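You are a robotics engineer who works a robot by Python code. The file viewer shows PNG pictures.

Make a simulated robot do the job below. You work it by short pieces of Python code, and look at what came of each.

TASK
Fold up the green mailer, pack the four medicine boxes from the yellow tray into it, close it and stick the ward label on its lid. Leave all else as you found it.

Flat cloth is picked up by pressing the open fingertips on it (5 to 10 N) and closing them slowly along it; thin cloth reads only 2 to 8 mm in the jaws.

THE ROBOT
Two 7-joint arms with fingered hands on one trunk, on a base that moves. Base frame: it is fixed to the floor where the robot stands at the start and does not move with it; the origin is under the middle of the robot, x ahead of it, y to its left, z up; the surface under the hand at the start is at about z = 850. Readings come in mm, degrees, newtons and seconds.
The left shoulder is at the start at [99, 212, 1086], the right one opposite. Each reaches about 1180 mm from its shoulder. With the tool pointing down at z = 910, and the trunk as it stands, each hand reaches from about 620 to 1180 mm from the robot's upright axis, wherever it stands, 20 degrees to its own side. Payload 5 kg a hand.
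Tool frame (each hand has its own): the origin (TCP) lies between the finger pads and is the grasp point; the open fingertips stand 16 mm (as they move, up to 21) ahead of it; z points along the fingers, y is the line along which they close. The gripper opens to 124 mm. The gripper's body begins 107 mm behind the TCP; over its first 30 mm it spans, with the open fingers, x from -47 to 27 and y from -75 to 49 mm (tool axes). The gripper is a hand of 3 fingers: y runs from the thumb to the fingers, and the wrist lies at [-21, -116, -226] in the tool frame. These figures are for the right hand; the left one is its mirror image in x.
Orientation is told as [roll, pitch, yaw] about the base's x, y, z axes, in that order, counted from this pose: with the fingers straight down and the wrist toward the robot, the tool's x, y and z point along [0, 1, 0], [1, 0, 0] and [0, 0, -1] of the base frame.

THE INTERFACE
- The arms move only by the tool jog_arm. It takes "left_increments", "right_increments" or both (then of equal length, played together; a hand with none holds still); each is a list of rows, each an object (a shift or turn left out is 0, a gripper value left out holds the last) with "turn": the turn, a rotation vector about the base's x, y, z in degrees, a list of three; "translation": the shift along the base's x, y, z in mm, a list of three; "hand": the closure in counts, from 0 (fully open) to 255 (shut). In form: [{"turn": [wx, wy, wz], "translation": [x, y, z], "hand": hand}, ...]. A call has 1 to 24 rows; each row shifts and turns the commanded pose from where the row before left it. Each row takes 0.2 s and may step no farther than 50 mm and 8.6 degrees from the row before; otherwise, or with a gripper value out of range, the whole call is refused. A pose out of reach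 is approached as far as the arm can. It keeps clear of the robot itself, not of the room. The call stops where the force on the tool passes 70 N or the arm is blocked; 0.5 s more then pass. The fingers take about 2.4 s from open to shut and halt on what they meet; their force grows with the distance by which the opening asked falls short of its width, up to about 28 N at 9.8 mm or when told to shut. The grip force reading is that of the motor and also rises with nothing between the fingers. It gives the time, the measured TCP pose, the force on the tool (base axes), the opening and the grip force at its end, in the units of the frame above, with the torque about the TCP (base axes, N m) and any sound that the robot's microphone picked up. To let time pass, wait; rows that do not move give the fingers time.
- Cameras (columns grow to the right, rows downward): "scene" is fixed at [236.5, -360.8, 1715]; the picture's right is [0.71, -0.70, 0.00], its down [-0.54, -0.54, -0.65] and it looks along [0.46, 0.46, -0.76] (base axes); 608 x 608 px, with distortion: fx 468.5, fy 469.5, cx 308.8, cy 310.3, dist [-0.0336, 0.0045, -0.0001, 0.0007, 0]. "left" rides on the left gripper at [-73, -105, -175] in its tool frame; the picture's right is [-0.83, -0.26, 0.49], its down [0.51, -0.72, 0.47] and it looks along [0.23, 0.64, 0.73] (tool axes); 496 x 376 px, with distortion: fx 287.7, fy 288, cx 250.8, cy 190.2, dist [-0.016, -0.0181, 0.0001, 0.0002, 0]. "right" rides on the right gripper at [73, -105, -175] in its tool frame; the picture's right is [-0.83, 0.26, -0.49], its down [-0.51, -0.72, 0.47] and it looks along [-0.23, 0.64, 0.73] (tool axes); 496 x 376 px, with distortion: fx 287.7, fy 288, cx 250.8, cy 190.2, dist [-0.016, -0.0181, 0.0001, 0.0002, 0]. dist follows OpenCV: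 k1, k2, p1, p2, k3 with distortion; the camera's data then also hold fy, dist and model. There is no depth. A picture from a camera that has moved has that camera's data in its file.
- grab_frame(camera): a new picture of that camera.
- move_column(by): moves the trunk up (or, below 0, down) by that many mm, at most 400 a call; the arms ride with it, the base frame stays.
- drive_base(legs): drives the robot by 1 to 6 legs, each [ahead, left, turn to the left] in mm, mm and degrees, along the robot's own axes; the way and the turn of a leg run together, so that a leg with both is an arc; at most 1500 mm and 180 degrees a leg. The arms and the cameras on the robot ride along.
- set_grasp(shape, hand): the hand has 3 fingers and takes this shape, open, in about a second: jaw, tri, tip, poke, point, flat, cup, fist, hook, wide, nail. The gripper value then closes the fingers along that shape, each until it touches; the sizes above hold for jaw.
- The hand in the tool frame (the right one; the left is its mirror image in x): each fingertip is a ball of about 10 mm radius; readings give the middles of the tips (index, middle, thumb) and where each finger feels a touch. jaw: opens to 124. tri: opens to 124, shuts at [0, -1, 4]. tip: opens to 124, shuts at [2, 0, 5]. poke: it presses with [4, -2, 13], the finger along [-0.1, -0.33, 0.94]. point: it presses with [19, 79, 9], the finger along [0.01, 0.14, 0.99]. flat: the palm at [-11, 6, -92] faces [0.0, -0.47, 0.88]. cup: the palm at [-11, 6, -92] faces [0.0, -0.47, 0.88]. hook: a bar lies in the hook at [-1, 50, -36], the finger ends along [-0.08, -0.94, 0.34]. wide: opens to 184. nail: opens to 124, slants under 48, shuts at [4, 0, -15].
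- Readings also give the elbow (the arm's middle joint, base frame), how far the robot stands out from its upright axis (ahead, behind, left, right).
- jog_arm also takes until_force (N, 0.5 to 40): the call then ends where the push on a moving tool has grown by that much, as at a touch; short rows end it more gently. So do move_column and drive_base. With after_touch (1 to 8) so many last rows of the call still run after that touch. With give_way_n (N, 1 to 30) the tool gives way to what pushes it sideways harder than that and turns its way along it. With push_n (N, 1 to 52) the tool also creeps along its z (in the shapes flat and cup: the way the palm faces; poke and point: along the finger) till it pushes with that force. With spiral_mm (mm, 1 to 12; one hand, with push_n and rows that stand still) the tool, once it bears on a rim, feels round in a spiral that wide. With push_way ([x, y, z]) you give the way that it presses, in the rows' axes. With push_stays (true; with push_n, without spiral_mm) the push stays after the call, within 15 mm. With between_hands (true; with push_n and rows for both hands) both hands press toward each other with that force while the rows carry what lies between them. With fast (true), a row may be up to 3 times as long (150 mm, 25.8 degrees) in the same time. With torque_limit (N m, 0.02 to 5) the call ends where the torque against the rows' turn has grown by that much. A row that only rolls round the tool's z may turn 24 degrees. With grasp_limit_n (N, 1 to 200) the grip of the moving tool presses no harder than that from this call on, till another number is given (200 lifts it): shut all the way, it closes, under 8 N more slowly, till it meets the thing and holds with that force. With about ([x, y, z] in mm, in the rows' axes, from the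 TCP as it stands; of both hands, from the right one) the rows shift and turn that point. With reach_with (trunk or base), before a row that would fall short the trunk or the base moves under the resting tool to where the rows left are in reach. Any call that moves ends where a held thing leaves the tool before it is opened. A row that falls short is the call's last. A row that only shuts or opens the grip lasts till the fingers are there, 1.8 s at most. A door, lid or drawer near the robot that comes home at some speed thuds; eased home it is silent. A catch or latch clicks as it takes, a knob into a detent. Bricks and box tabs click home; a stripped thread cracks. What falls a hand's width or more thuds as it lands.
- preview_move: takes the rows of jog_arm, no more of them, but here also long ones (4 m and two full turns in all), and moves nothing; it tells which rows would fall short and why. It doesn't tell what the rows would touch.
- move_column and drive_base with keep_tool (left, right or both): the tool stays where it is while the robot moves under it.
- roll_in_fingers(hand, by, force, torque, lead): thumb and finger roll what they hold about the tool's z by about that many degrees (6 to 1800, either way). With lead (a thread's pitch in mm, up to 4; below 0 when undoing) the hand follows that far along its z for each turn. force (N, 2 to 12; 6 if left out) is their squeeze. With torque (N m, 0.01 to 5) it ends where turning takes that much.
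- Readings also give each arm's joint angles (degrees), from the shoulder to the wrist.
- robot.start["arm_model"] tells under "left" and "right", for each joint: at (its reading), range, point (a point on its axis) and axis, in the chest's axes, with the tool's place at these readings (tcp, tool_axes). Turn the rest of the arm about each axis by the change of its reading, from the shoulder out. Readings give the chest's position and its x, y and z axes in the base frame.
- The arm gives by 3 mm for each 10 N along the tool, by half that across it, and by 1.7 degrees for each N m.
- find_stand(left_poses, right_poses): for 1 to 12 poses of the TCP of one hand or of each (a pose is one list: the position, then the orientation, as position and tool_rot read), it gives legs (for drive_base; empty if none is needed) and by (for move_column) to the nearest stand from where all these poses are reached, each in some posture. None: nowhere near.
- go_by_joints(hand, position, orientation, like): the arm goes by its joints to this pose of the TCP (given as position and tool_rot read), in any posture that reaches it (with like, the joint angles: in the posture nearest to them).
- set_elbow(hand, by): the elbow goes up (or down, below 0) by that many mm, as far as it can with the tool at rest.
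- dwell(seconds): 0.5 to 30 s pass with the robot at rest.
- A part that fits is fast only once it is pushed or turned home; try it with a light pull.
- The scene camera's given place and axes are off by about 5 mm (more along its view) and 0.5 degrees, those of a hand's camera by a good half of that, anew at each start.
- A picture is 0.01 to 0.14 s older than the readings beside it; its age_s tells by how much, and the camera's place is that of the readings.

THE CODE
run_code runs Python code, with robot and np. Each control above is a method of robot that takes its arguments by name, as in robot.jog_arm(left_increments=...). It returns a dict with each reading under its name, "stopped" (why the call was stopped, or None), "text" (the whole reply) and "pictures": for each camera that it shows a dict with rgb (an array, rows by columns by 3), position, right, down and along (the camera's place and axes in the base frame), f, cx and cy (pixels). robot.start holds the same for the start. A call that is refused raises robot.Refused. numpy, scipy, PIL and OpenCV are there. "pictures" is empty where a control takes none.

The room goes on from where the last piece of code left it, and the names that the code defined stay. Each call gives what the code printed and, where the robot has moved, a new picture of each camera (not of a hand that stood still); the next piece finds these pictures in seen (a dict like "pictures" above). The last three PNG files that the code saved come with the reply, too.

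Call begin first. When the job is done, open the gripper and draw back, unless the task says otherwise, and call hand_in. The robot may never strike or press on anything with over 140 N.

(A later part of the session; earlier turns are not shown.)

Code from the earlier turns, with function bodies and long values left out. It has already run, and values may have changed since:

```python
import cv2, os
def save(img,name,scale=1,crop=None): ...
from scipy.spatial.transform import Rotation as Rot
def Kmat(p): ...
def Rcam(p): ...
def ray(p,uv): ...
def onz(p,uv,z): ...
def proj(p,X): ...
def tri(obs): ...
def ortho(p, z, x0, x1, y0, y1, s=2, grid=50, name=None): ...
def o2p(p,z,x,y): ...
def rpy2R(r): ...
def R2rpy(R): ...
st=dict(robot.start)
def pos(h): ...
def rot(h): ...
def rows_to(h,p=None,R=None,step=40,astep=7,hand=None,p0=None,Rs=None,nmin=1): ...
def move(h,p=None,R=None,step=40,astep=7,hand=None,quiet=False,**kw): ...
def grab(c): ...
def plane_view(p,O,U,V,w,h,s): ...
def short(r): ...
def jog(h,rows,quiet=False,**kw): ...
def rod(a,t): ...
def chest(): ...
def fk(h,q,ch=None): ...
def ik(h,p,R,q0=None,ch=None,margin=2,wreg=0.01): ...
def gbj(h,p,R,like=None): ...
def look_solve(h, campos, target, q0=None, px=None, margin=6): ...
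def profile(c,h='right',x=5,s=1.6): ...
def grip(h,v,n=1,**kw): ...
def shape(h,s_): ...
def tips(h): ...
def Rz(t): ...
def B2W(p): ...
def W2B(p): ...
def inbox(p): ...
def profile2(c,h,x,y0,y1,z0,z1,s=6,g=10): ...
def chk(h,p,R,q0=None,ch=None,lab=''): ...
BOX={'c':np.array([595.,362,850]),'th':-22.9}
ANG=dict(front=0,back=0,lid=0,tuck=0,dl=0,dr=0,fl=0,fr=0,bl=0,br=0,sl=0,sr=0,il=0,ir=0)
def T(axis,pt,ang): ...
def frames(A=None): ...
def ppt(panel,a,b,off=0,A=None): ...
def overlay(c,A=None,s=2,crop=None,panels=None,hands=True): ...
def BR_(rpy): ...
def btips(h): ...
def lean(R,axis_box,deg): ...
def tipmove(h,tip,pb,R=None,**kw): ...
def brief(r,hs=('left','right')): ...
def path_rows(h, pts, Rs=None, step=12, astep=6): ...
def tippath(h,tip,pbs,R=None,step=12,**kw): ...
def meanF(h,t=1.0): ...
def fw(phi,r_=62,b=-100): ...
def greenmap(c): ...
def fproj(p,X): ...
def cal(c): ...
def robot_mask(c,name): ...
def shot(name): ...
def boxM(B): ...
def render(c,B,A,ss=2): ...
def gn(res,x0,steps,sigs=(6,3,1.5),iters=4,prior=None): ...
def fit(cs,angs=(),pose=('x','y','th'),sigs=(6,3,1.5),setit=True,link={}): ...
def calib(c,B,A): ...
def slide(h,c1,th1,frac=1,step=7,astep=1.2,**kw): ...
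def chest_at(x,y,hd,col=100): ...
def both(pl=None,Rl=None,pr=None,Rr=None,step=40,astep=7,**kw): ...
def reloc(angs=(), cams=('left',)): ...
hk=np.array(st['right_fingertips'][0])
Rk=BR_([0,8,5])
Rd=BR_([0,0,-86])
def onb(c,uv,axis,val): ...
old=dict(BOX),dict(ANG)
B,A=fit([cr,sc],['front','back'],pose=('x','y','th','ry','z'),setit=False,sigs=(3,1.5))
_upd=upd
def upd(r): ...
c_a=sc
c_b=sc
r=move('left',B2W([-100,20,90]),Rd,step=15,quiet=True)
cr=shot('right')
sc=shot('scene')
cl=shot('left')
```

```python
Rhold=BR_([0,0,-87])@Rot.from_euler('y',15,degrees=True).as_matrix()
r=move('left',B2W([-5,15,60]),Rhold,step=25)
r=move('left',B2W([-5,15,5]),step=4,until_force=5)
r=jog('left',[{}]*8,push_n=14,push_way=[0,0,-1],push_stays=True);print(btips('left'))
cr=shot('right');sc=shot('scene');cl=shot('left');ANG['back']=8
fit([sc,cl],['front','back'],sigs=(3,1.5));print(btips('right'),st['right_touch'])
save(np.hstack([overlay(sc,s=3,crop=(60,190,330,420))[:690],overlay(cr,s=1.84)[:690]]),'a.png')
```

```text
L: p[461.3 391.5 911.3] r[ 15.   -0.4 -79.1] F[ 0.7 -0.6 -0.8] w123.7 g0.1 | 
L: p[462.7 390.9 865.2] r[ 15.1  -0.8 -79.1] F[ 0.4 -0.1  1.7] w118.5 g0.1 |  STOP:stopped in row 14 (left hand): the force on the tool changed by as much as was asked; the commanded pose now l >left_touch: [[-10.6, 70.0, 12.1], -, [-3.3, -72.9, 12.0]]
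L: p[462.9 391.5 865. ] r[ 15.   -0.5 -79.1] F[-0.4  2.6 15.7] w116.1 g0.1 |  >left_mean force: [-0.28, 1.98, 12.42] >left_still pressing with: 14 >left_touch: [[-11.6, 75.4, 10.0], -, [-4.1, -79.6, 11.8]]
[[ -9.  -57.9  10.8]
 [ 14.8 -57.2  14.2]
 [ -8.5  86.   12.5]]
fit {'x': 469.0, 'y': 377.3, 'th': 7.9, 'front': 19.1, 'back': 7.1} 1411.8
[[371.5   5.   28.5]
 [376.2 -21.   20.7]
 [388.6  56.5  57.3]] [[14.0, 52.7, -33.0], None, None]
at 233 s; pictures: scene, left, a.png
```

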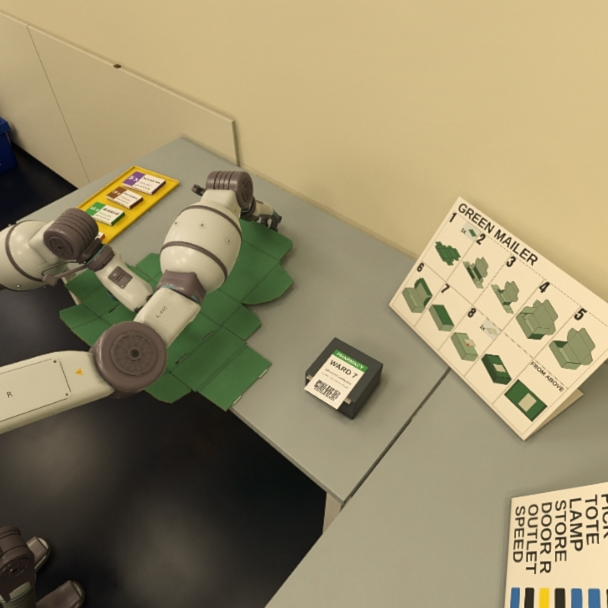

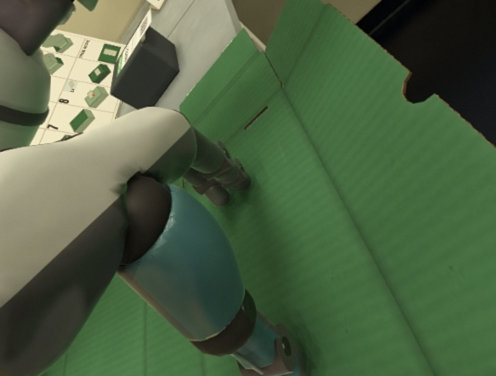

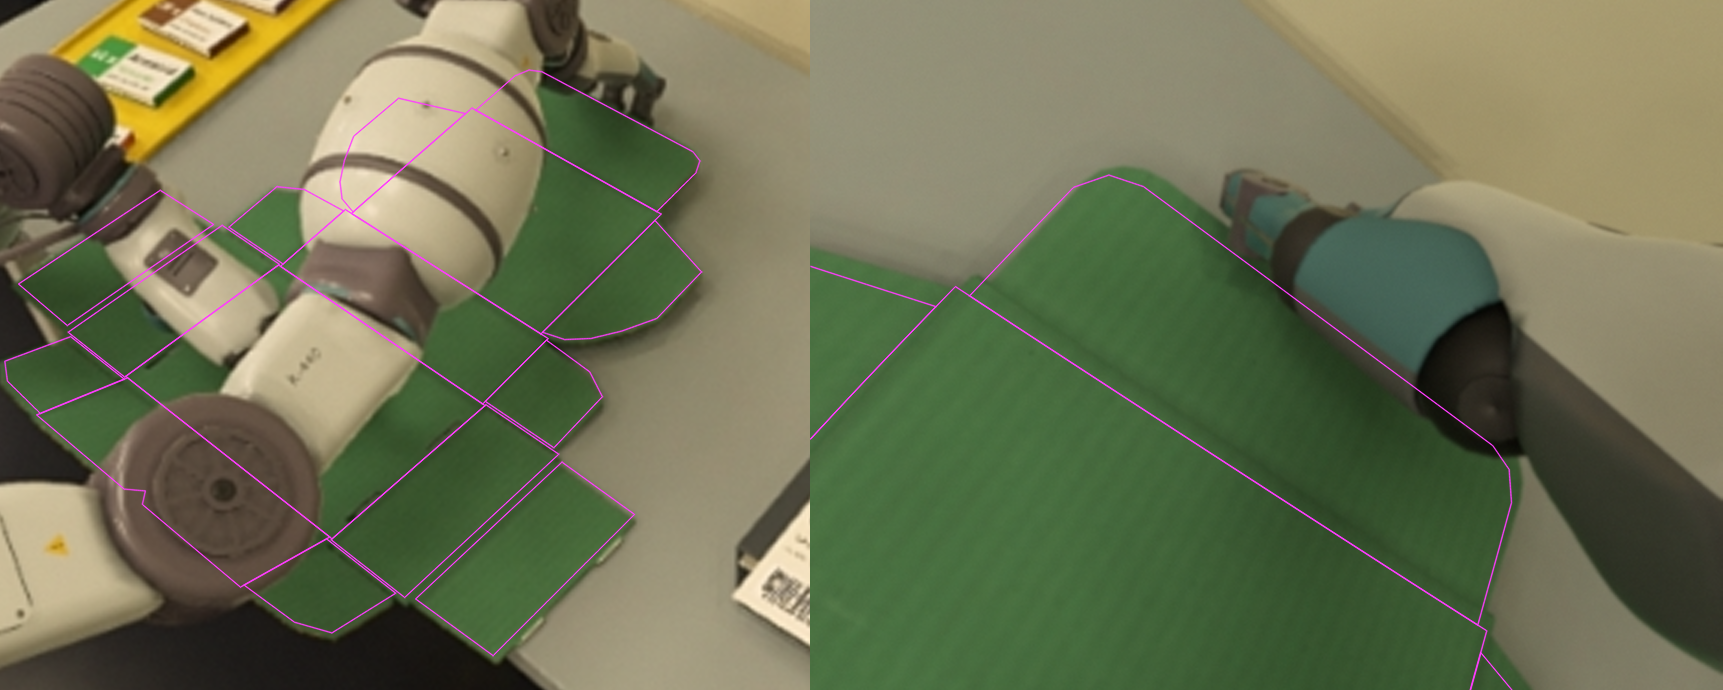

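```python
def arcb(th,r_,b=5): return np.array([79+r_*np.cos(np.radians(th)),b,1.5+r_*np.sin(np.radians(th))])
r=tippath('right',hk,[arcb(8,287),arcb(15,284),arcb(22,282),arcb(30,281)],Rk,step=10);print(meanF('right'),st['right_touch'])
r=tippath('right',hk,[arcb(t,280) for t in (38,46,54,62)],Rk,step=10);print(meanF('right'),st['right_touch'])
cr=shot('right');sc=shot('scene');cl=shot('left');ANG.update(back=50,lid=15,tuck=5)
fit([sc,cl,cr],['back','lid','tuck']);print(btips('right'))
save(np.hstack([overlay(sc,s=3,crop=(60,170,330,400))[:690],overlay(cr,s=1.84)[:690]]),'a.png')
```

```text
R: p[747.2 404.8 978.9] r[ 0.3  8.1 12.2] F[1.6 0.7 0.6] w39.6 g0.2 |  >right_touch: [[11.8, 37.0, -25.2], -, [62.2, 52.8, -43.5]]
[ 2.6 -0.3 -0.1] [[13.6, 35.9, -25.0], None, [62.7, 52.8, -44.3]]
R: p[ 635.5  390.5 1084.3] r[-0.4  7.6 12.7] F[ 0.7  1.  -0.6] w39.9 g0.1 |  >right_touch: [[12.9, 33.3, -20.8], -, -]
[ 0.9  0.1 -0.6] [[11.6, 32.7, -22.1], None, None]
fit {'x': 468.8, 'y': 376.9, 'th': 7.6, 'back': 43.0, 'lid': 27.1, 'tuck': -0.5} 2159.4
[[211.    6.4 247.8]
 [215.4 -18.4 240.4]
 [226.5  59.3 276.4]]
at 246 s; pictures: scene, right, a.png
```

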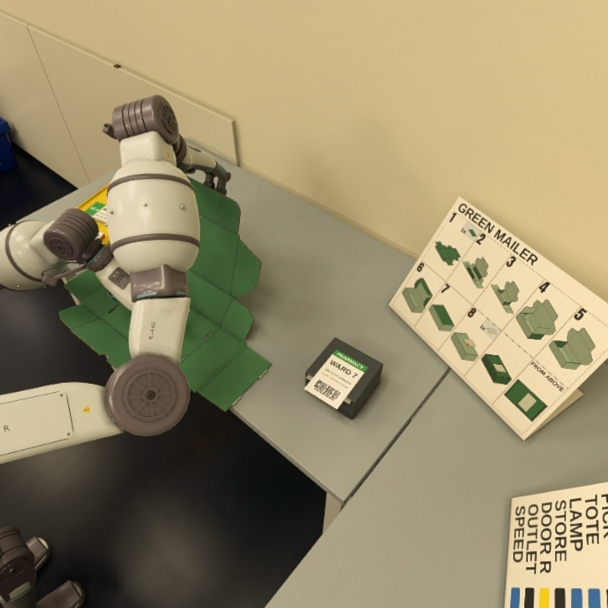

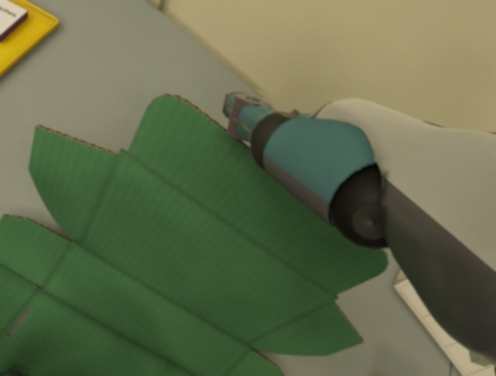

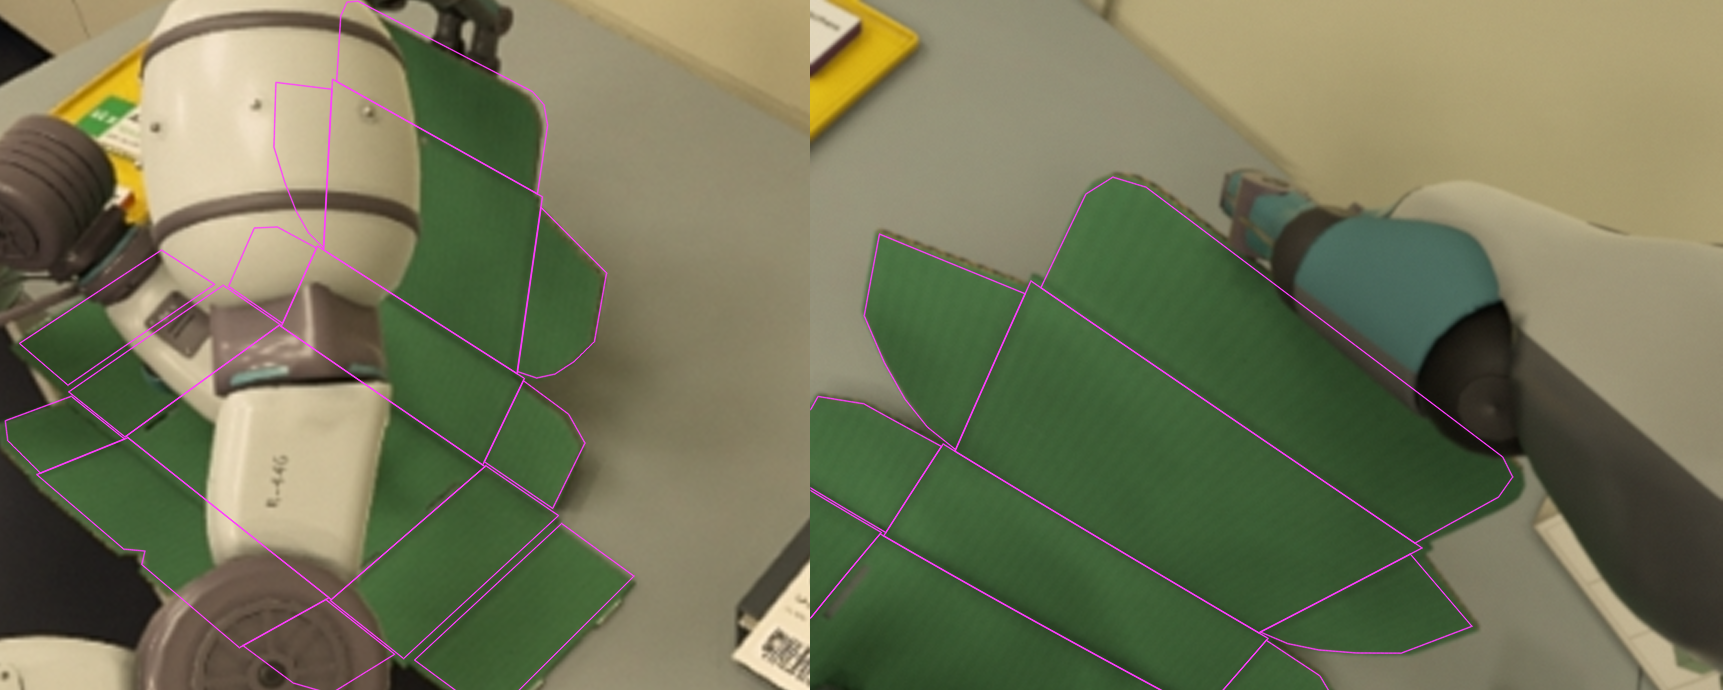

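```python
r=tippath('right',hk,[arcb(t,279) for t in (70,78,86,94)],Rk,step=10);print(meanF('right'),st['right_touch'])
cr=shot('right');sc=shot('scene');cl=shot('left');ANG.update(back=70,lid=35,tuck=3)
fit([sc,cl,cr],['back','lid','tuck'],sigs=(4,2));print(btips('right'),btips('left'))
save(np.hstack([overlay(sc,s=3,crop=(60,170,330,400))[:690],overlay(cr,s=1.84)[:690]]),'a.png')
```

```text
R: p[ 484.5  368.6 1117.4] r[ 0.1  8.  12.8] F[ 1.  -0.5  0.8] w39.5 g0.0 |  >right_touch: [[16.2, 35.0, -11.2], -, -]
[ 0.7 -0.   0.4] [[17.0, 35.5, -10.4], None, None]
fit {'x': 469.0, 'y': 376.4, 'th': 7.7, 'back': 74.3, 'lid': 30.2, 'tuck': 1.1} 1888.1
[[ 57.    6.2 281.4]
 [ 62.6 -19.7 273.3]
 [ 74.1  57.6 309.8]] [[ -9.2 -59.1  10.6]
 [ 15.2 -54.9  16.1]
 [ -9.9  85.9  14.8]]
at 253 s; pictures: scene, right, a.png
```

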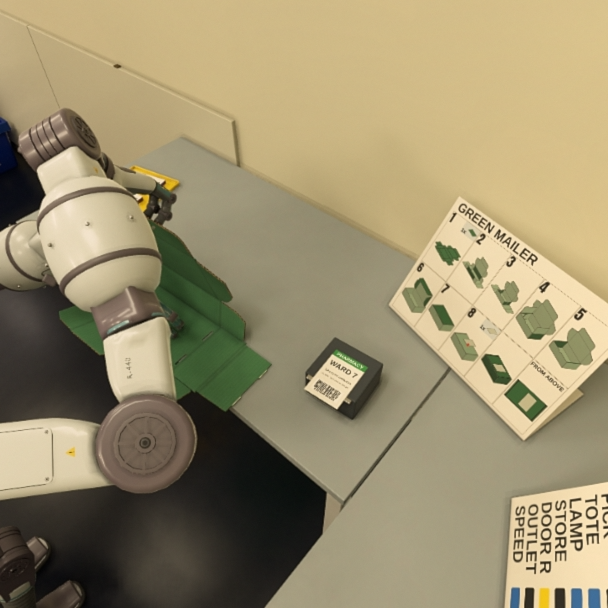

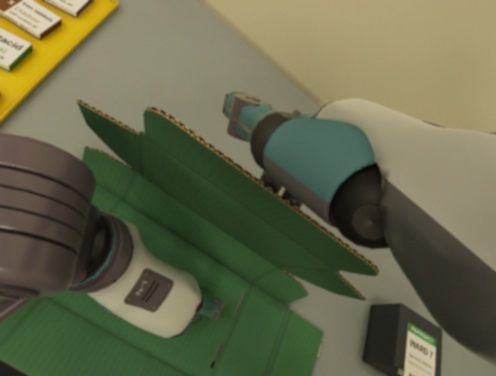

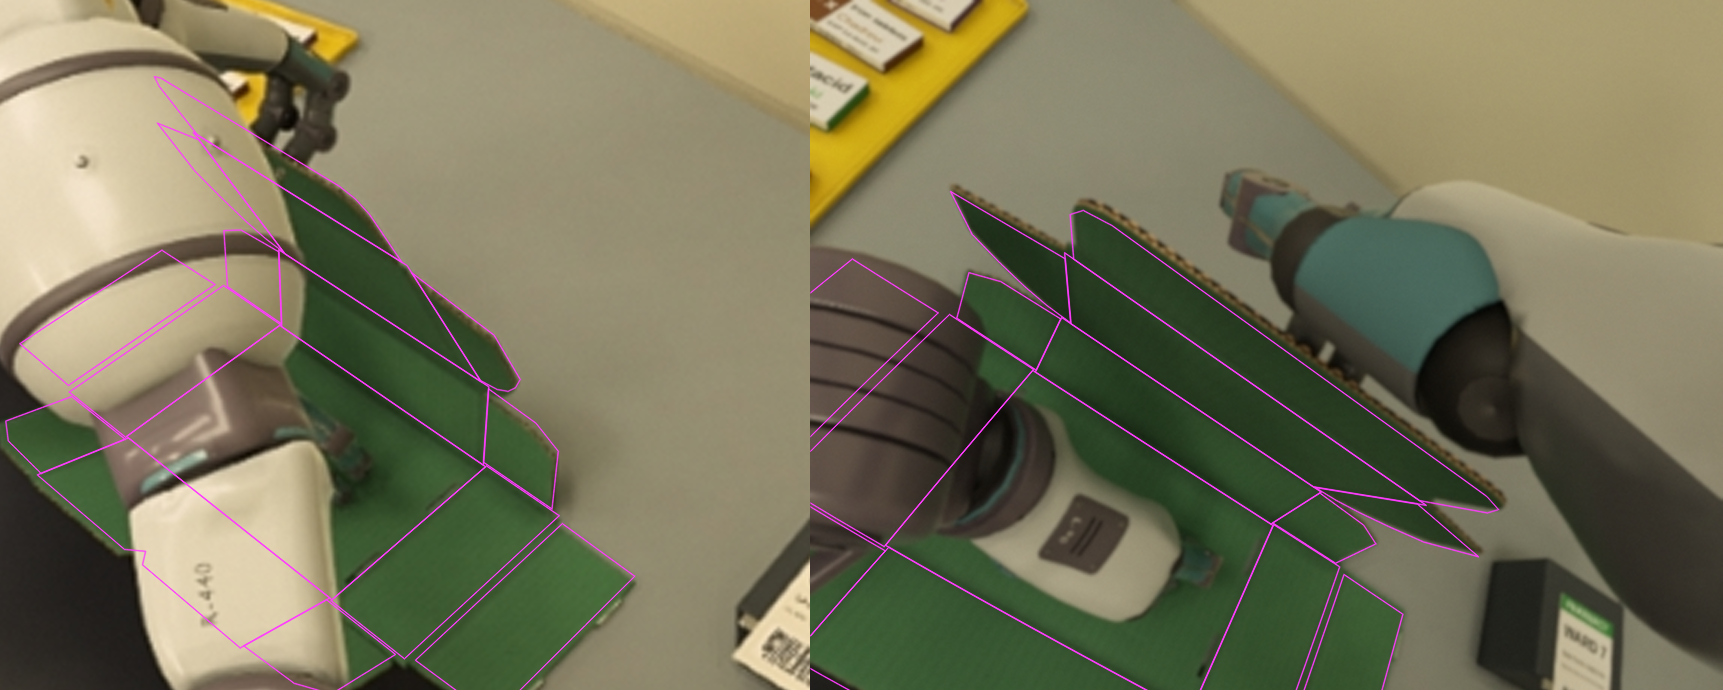

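```python
r=tippath('right',hk,[arcb(t,281) for t in (86,78,70,62,54,48)],Rk,step=12);print(meanF('right'),st['right_touch'])
r=move('left',pos('left')+[0,0,8],step=2,quiet=True)
r=move('left',pos('left')+[0,0,30],step=6,quiet=True)
cr=shot('right');sc=shot('scene');cl=shot('left');ANG.update(back=42,lid=8,tuck=0)
fit([sc,cl,cr],['back','lid','front'],sigs=(4,2));
Rs_=BR_([0,0,-15])
q=chk('left',B2W([10,245,17]),Rs_,st['left_joint angles'])
save(np.hstack([overlay(sc,s=3,crop=(60,170,330,400))[:690],overlay(cr,s=1.84)[:690]]),'a.png')
```

```text
R: p[ 693.3  395.4 1045.1] r[ 0.1  8.5 12.2] F[-0.5  0.1 -0.5] w39.5 g0.1 | 
[-0.1  0.1 -0.3] None
fit {'x': 467.9, 'y': 378.1, 'th': 7.7, 'back': 51.8, 'lid': 6.9, 'front': 20.8} 1529.1
 left [445.1 622.2 867. ] [ 0.   0.  -7.3] q [ 52.  22. -20. 123.  22. -98.  20.] err 0.0 0.0 elb [ 36. 834. 815.] wr [ 333.  658. 1093.]
at 265 s; pictures: scene, right, left, a.png
```

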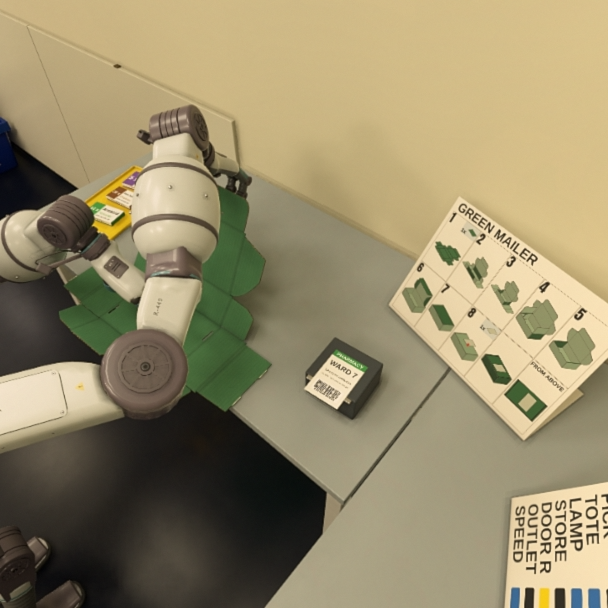

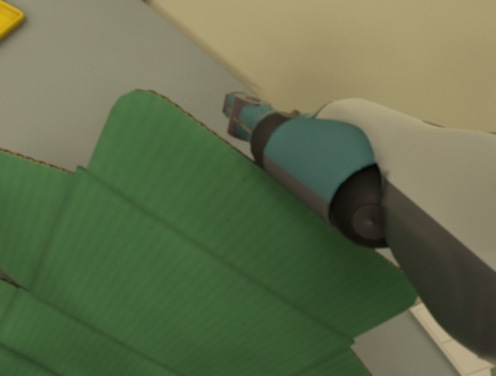

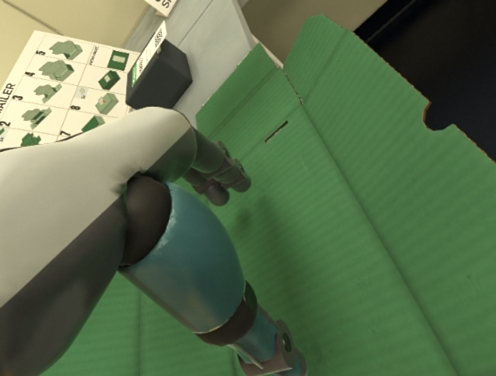

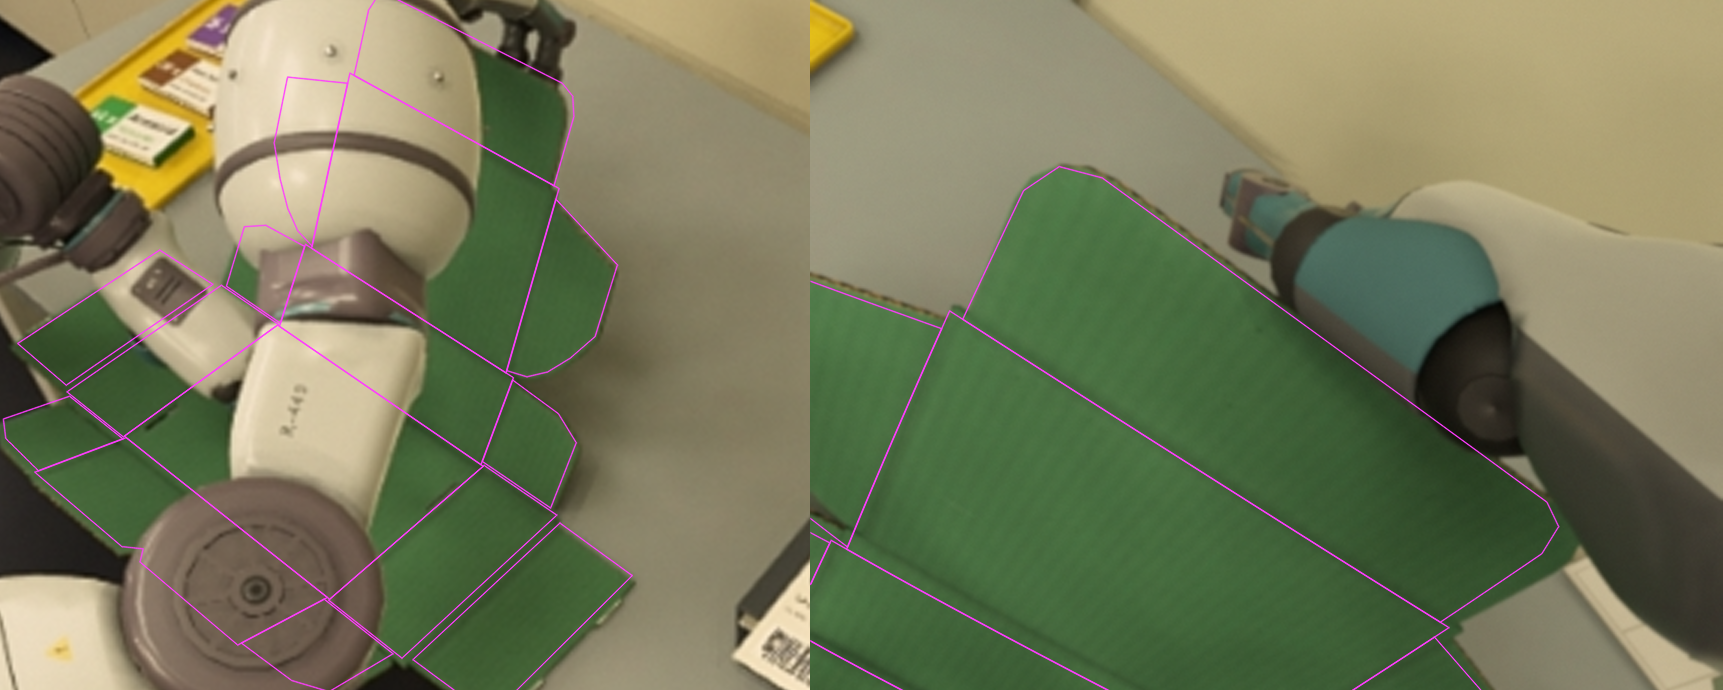

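```python
Rs_=BR_([0,0,-20])
r=move('left',B2W([-30,150,90]),BR_([0,0,-60]),hand=120)
r=move('left',B2W([21,250,60]),Rs_,hand=120)
r=move('left',B2W([21,250,5]),step=4,until_force=5)
r=jog('left',[{}]*8,push_n=14,push_way=[0,0,-1],push_stays=True);print(btips('left'),st['left_joint angles'],st['left_elbow'])
pts=[arcb(t,279) for t in (56,70,85,100,115,125,135,140)]
rows=path_rows('right',[B2W(p)-Rk@hk for p in pts],None,40)
print(robot.preview_move(right_increments=rows)['text'],len(rows))
```

```text
L: p[418.3 522.1 941.1] r[ -0.2  -0.3 -52.1] F[-0.6 -0.5  0.4] w63.7 g0.0 | 
L: p[455.2 630.5 909.3] r[  0.    0.1 -12.4] F[-0.5 -0.5 -0.4] w65.0 g0.0 | 
L: p[457.6 627.7 868.9] r[  0.3   0.1 -12.7] F[0.4 0.  1.2] w65.4 g0.0 |  STOP:stopped in row 13 (left hand): the force on the tool changed by as much as was asked; the commanded pose now l >left_touch: [[-12.7, 45.2, 16.4], -, -]
L: p[457.8 627.8 869. ] r[  0.   -0.1 -12.4] F[ 0.2  1.2 14.3] w66.0 g0.0 |  >left_mean force: [0.03, 0.42, 13.07] >left_still pressing with: 14 >left_touch: [[-14.0, 45.0, 15.9], -, [-5.1, -48.7, 15.4]]
[[ 59.6 227.9  13.8]
 [ 69.2 249.1  14.4]
 [-16.5 263.3  14.2]] [56.8, 30.7, -26.2, 120.4, 31.6, -91.5, 22.9] [47.0, 901.0, 857.7]
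right hand would fall short: row 15 (row 15: joint 4 at its end (1 is at the shoulder); short by 4.0 mm and 0.0 degrees; the last pose is in reach with the trunk moved by 50.0 mm; with reach_with the robot looks for a place from which the rows are in reach)
right fingertips at the last pose, as now bent (base frame): [[334.0, 365.0, 1031.0], [342.0, 340.0, 1022.0], [344.0, 418.0, 1059.0]] 15
at 275 s; pictures: scene, left
```

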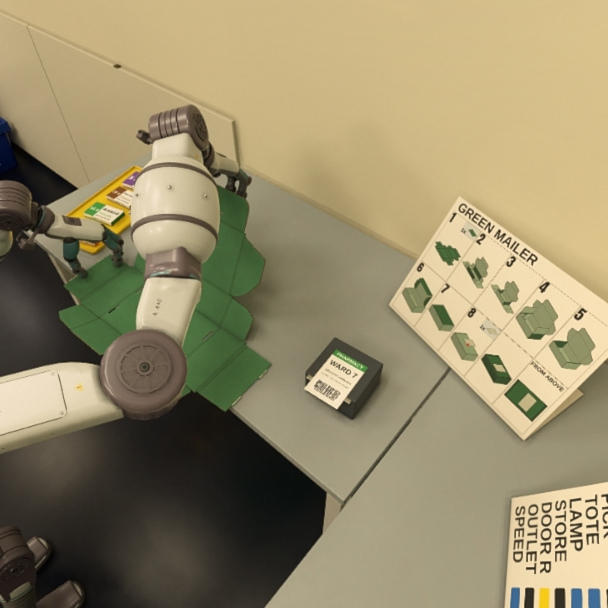

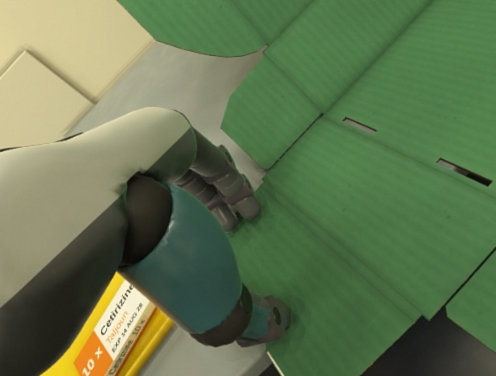

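```python
ths=(56,64,72,80,88,96,104,110,115)
r=tippath('right',hk,[arcb(t,279) for t in ths],[BR_([0,8+max(0,t-90)*.3,5]) for t in ths],step=12);print(meanF('right'),st['right_touch'])
cr=shot('right');sc=shot('scene');cl=shot('left');ANG.update(back=95,lid=30,tuck=1)
fit([sc,cl,cr],['back','lid'],sigs=(4,2));print(btips('right'))
save(np.hstack([overlay(cl,s=1.6),overlay(cr,s=1.6)]),'a.png')
```

```text
R: p[ 386.9  356.4 1096.6] r[ 0.  15.4 12.4] F[0.8 0.  0.1] w39.9 g0.1 |  >right_touch: [-, [-9.9, 41.7, -1.9], -]
[ 0.8 -0.2  0.3] [None, [-8.3, 40.6, -3.8], None]
fit {'x': 467.7, 'y': 373.9, 'th': 8.2, 'back': 102.3, 'lid': 21.9} 3844.4
[[-38.    9.3 255.3]
 [-34.5 -16.3 247. ]
 [-17.6  61.4 280.2]]
at 284 s; pictures: scene, right, a.png
```

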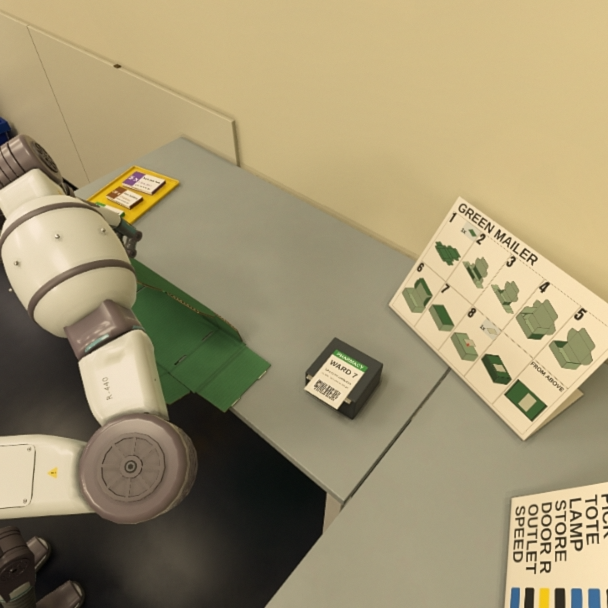

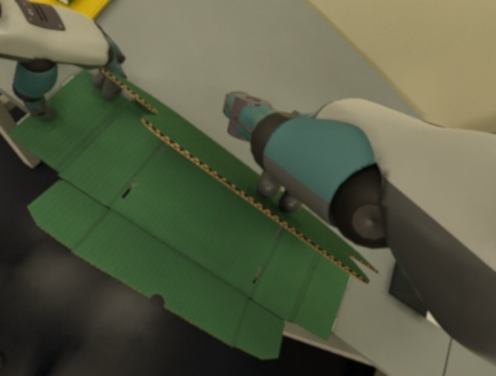

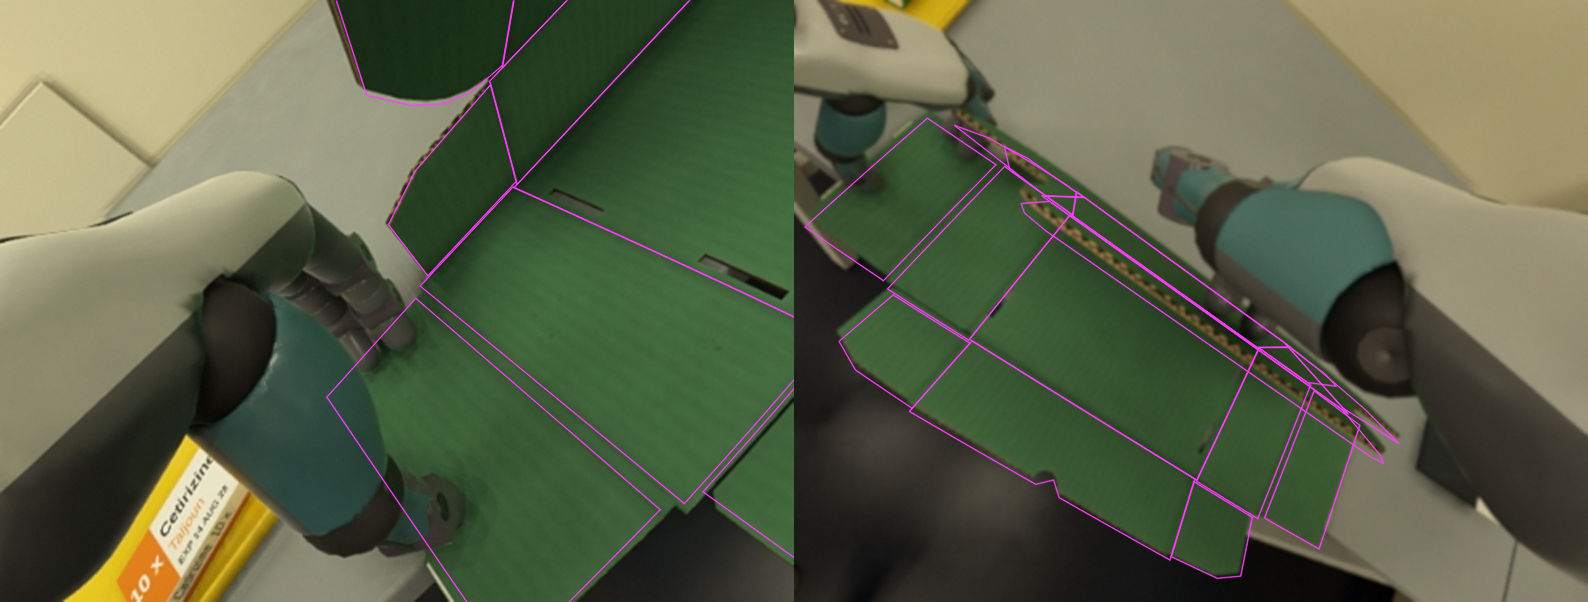

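```python
def Rk_(t): return BR_([0,8+max(0,t-90)*.3,5])
ths=(119,123,127)
r=tippath('right',hk,[arcb(t,279) for t in ths],[Rk_(t) for t in ths],step=10);print(meanF('right'))
cl=shot('left');ANG.update(back=112,lid=24);fit([cl],['back','lid'],pose=(),sigs=(3,1.5))
ths=(120,112,104,96,88,80,74)
r=tippath('right',hk,[arcb(t,281) for t in ths],[Rk_(t) for t in ths],step=12);print(meanF('right',2),st['right_touch'])
cr=shot('right');sc=shot('scene');cl=shot('left');ANG.update(back=88,lid=8,tuck=1)
fit([sc,cl,cr],['back','lid'],sigs=(4,2));print(btips('right'))
save(np.hstack([overlay(cl,s=1.6),overlay(cr,s=1.6)]),'a.png')
```

```text
R: p[ 337.2  343.6 1068.7] r[-0.3 18.9 13.4] F[-0.1 -0.2 -0.1] w39.9 g0.1 |  >right_touch: [-, [-7.9, 41.6, -2.1], -]
[ 0.5 -0.   0.5]
fit {'back': 116.8, 'lid': 19.5} 882.2
R: p[ 580.9  378.5 1108.9] r[ 0.3  8.4 13.2] F[0.3 0.  0.1] w39.8 g0.0 | 
[-0.   0.1 -0.3] None
fit {'x': 466.3, 'y': 372.9, 'th': 7.7, 'back': 86.7, 'lid': 7.0} 2830.2
[[157.4   5.7 273.4]
 [162.7 -20.3 264.4]
 [173.4  57.8 301.3]]
at 295 s; pictures: scene, right, a.png
```

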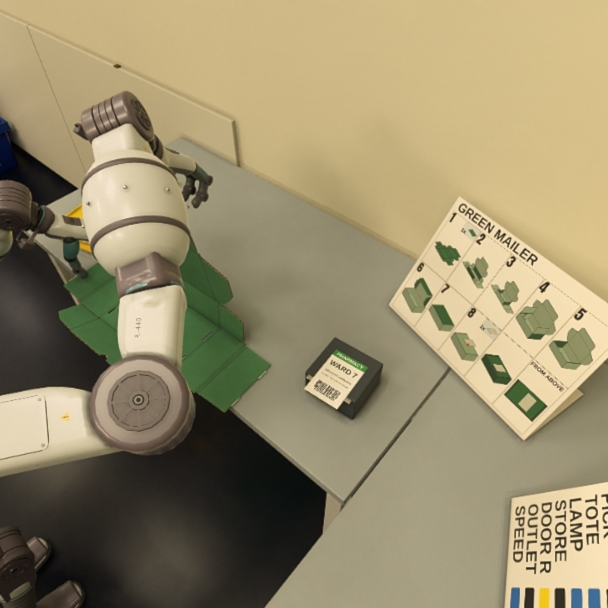

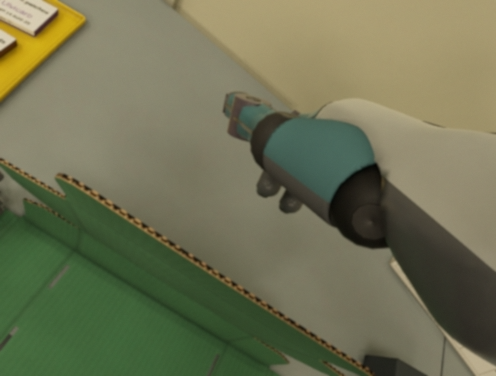

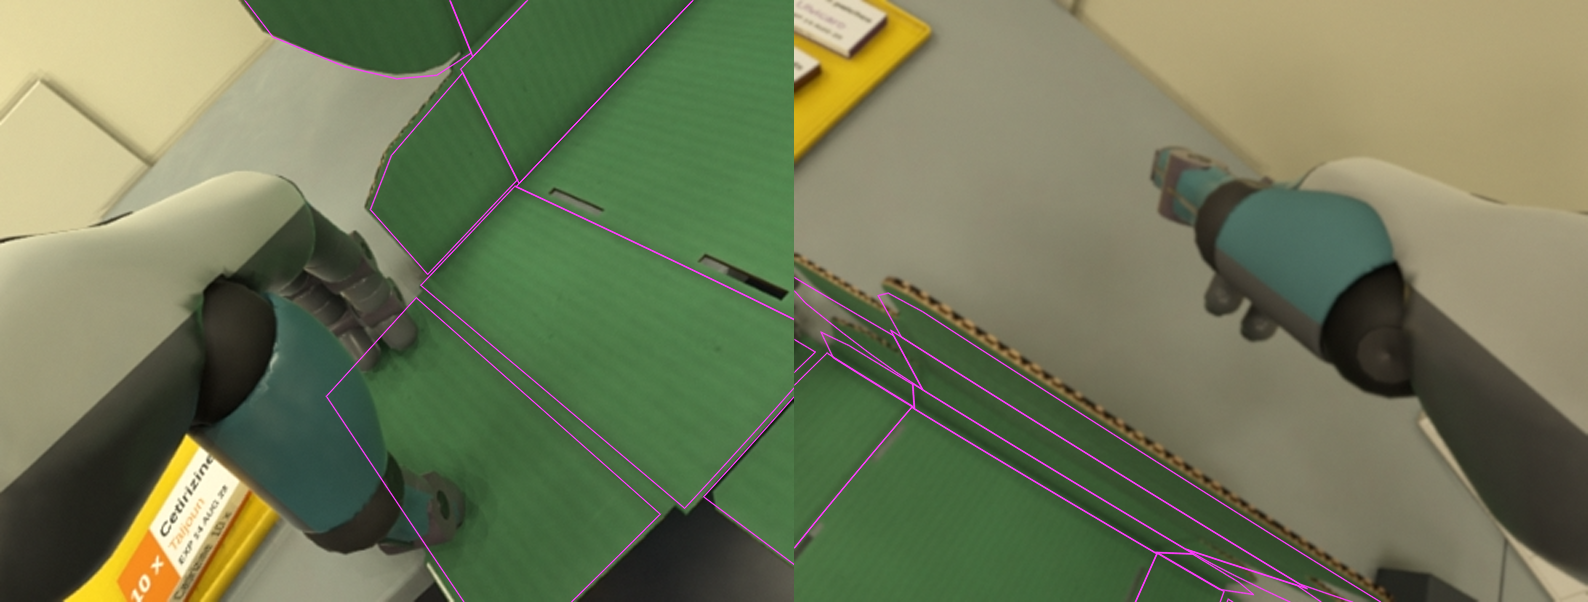

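```python
ths=(82,90,98,106,114,122,127,132)
r=tippath('right',hk,[arcb(t,278) for t in ths],[Rk_(t) for t in ths],step=12);print(meanF('right',1.5))
ths=(124,116,108,100,92,84,78)
r=tippath('right',hk,[arcb(t,281) for t in ths],[Rk_(t) for t in ths],step=12)
r=tipmove('right',hk,(150,5,345),step=15)
r=tipmove('right',hk,(0,-230,345),BR_([0,5,25]))
r=tipmove('right',hk,(-40,-330,230),BR_([0,0,35]))
cr=shot('right');sc=shot('scene');cl=shot('left');ANG.update(back=88,lid=6,tuck=1)
fit([sc,cl],['back','lid','front'],sigs=(3,1.5));print(st['right_joint angles'])
save(np.hstack([overlay(sc,s=3,crop=(40,170,310,420))[:600],overlay(cl,s=1.6)[:600]]),'a.png')
```

```text
R: p[ 316.8  340.7 1054.3] r[ 0.3 20.4 12.6] F[0.1 0.1 0.9] w39.9 g0.0 |  >right_touch: [-, [-8.5, 40.1, -2.7], -]
[0.  0.  0.4]
R: p[ 561.5  375.3 1111.3] r[-0.2  8.4 12.6] F[ 0.8  0.3 -0.5] w39.8 g0.1 | 
R: p[ 574.   376.8 1182.2] r[-0.2  8.3 12.5] F[ 0.7  0.1 -0.1] w39.8 g0.1 | 
R: p[ 465.4  111.9 1179.2] r[-0.2  4.7 32.7] F[ 0.8  0.7 -0.4] w39.8 g0.0 | 
R: p[ 449.4    1.2 1059.6] r[-0.1  0.2 42.8] F[ 0.3 -0.4  0.1] w39.8 g0.2 | 
fit {'x': 460.2, 'y': 373.1, 'th': 6.8, 'back': 92.2, 'lid': 15.5, 'front': 25.4} 1522.8
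[90.7, 87.9, -52.9, 108.0, 103.8, -64.0, -20.0]
at 314 s; pictures: scene, right, left, a.png
```

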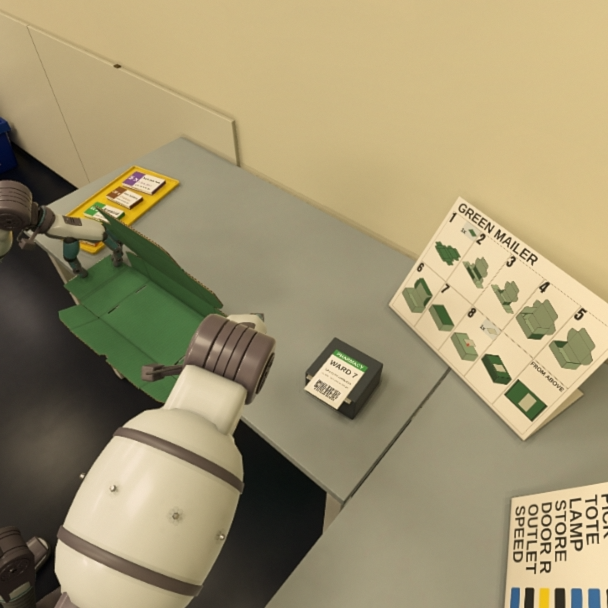

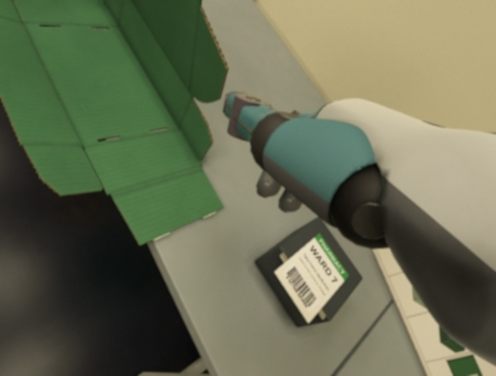

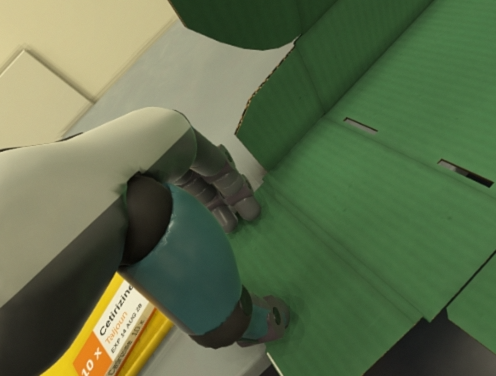

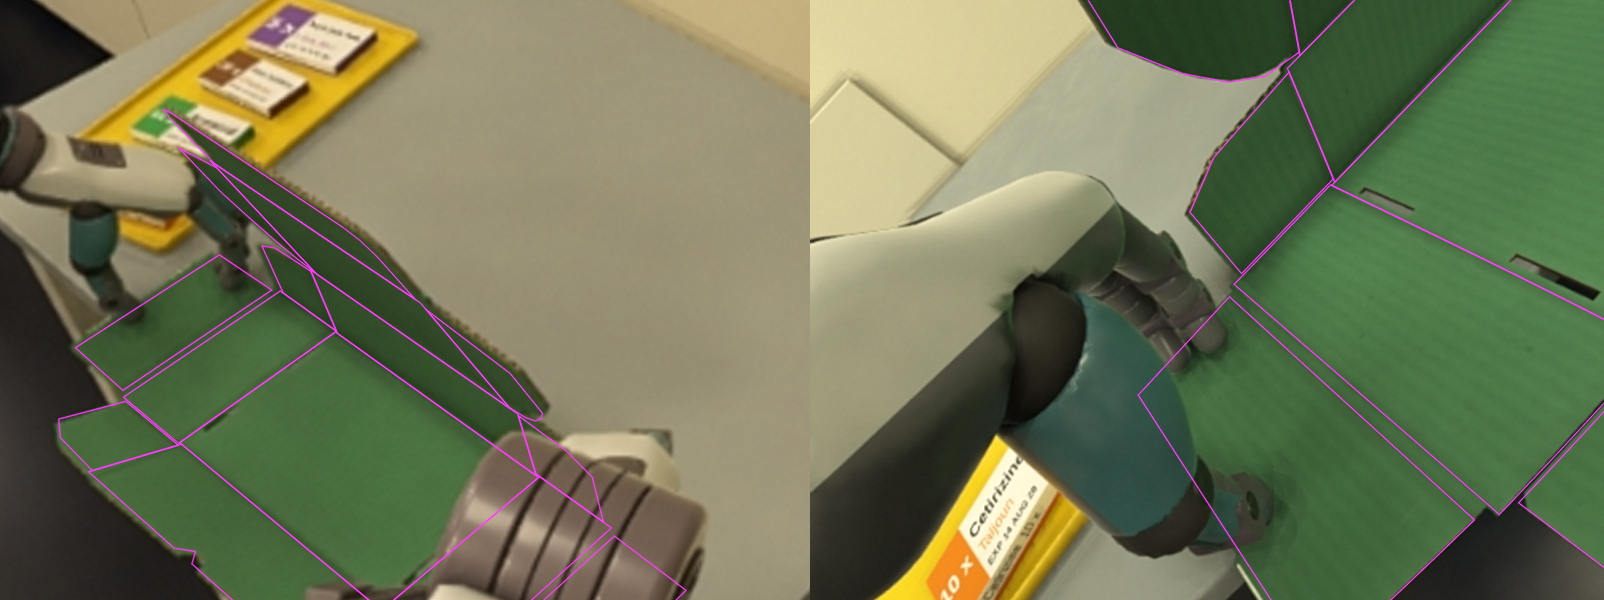

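```python
r=move('left',pos('left')+[0,0,10],step=3,quiet=True)
r=move('left',B2W([-20,300,170]),BR_([0,0,-50]),hand=0)
r=upd(robot.move_column(by=40))
r=upd(robot.drive_base(legs=[[-210,15,0]]));print(r['robot x, y, heading']);brief(r)
shape('right','flat')
r=move('left',B2W([-60,230,190]),BR_([0,0,-50]))
sc,cs=reloc(['front','back','lid'])
save(np.hstack([overlay(sc,s=3,crop=(40,170,310,420))[:600],overlay(cs[0],s=1.6)[:600]]),'a.png')
```

```text
L: p[455.6 629.  869.5] r[  0.   -0.1 -12.6] F[0.2 0.  1.3] w66.0 g0.0 |  STOP:stopped in row 3 (left hand): the held thing left the tool; the commanded pose is now the measured one >left_touch: [-, [10.8, 40.5, 16.0], -]
L: p[ 405.3  667.7 1018.9] r[  0.1   0.4 -43. ] F[0.6 0.  0.4] w118.3 g0.0 | 
[-423.7, 432.0, 5.0]
L: p[ 196.9  665.6 1057.8] r[ -0.1   0.  -43.1] F[1.3 0.  0. ] w118.3 g0.1 | R: p[ 240.8   -0.8 1098.6] r[-0.1  0.2 42.7] F[ 0.  -0.2  0. ] w39.8 g0.0 | 
L: p[ 374.1  595.  1039.2] r[ -0.1   0.  -43.1] F[-1.1  0.2 -0.6] w118.3 g0.1 | 
fit {'x': 462.6, 'y': 372.6, 'th': 7.4, 'front': 23.5, 'back': 91.7, 'lid': 17.4} 1174.2
fit {'x': 463.6, 'y': 377.5, 'th': 7.6} 152.5
OD {'d': array([-0.4,  8. ,  0. ]), 'th': np.float64(0.41389492204599865)}
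at 323 s; pictures: scene, right, left, a.png
```

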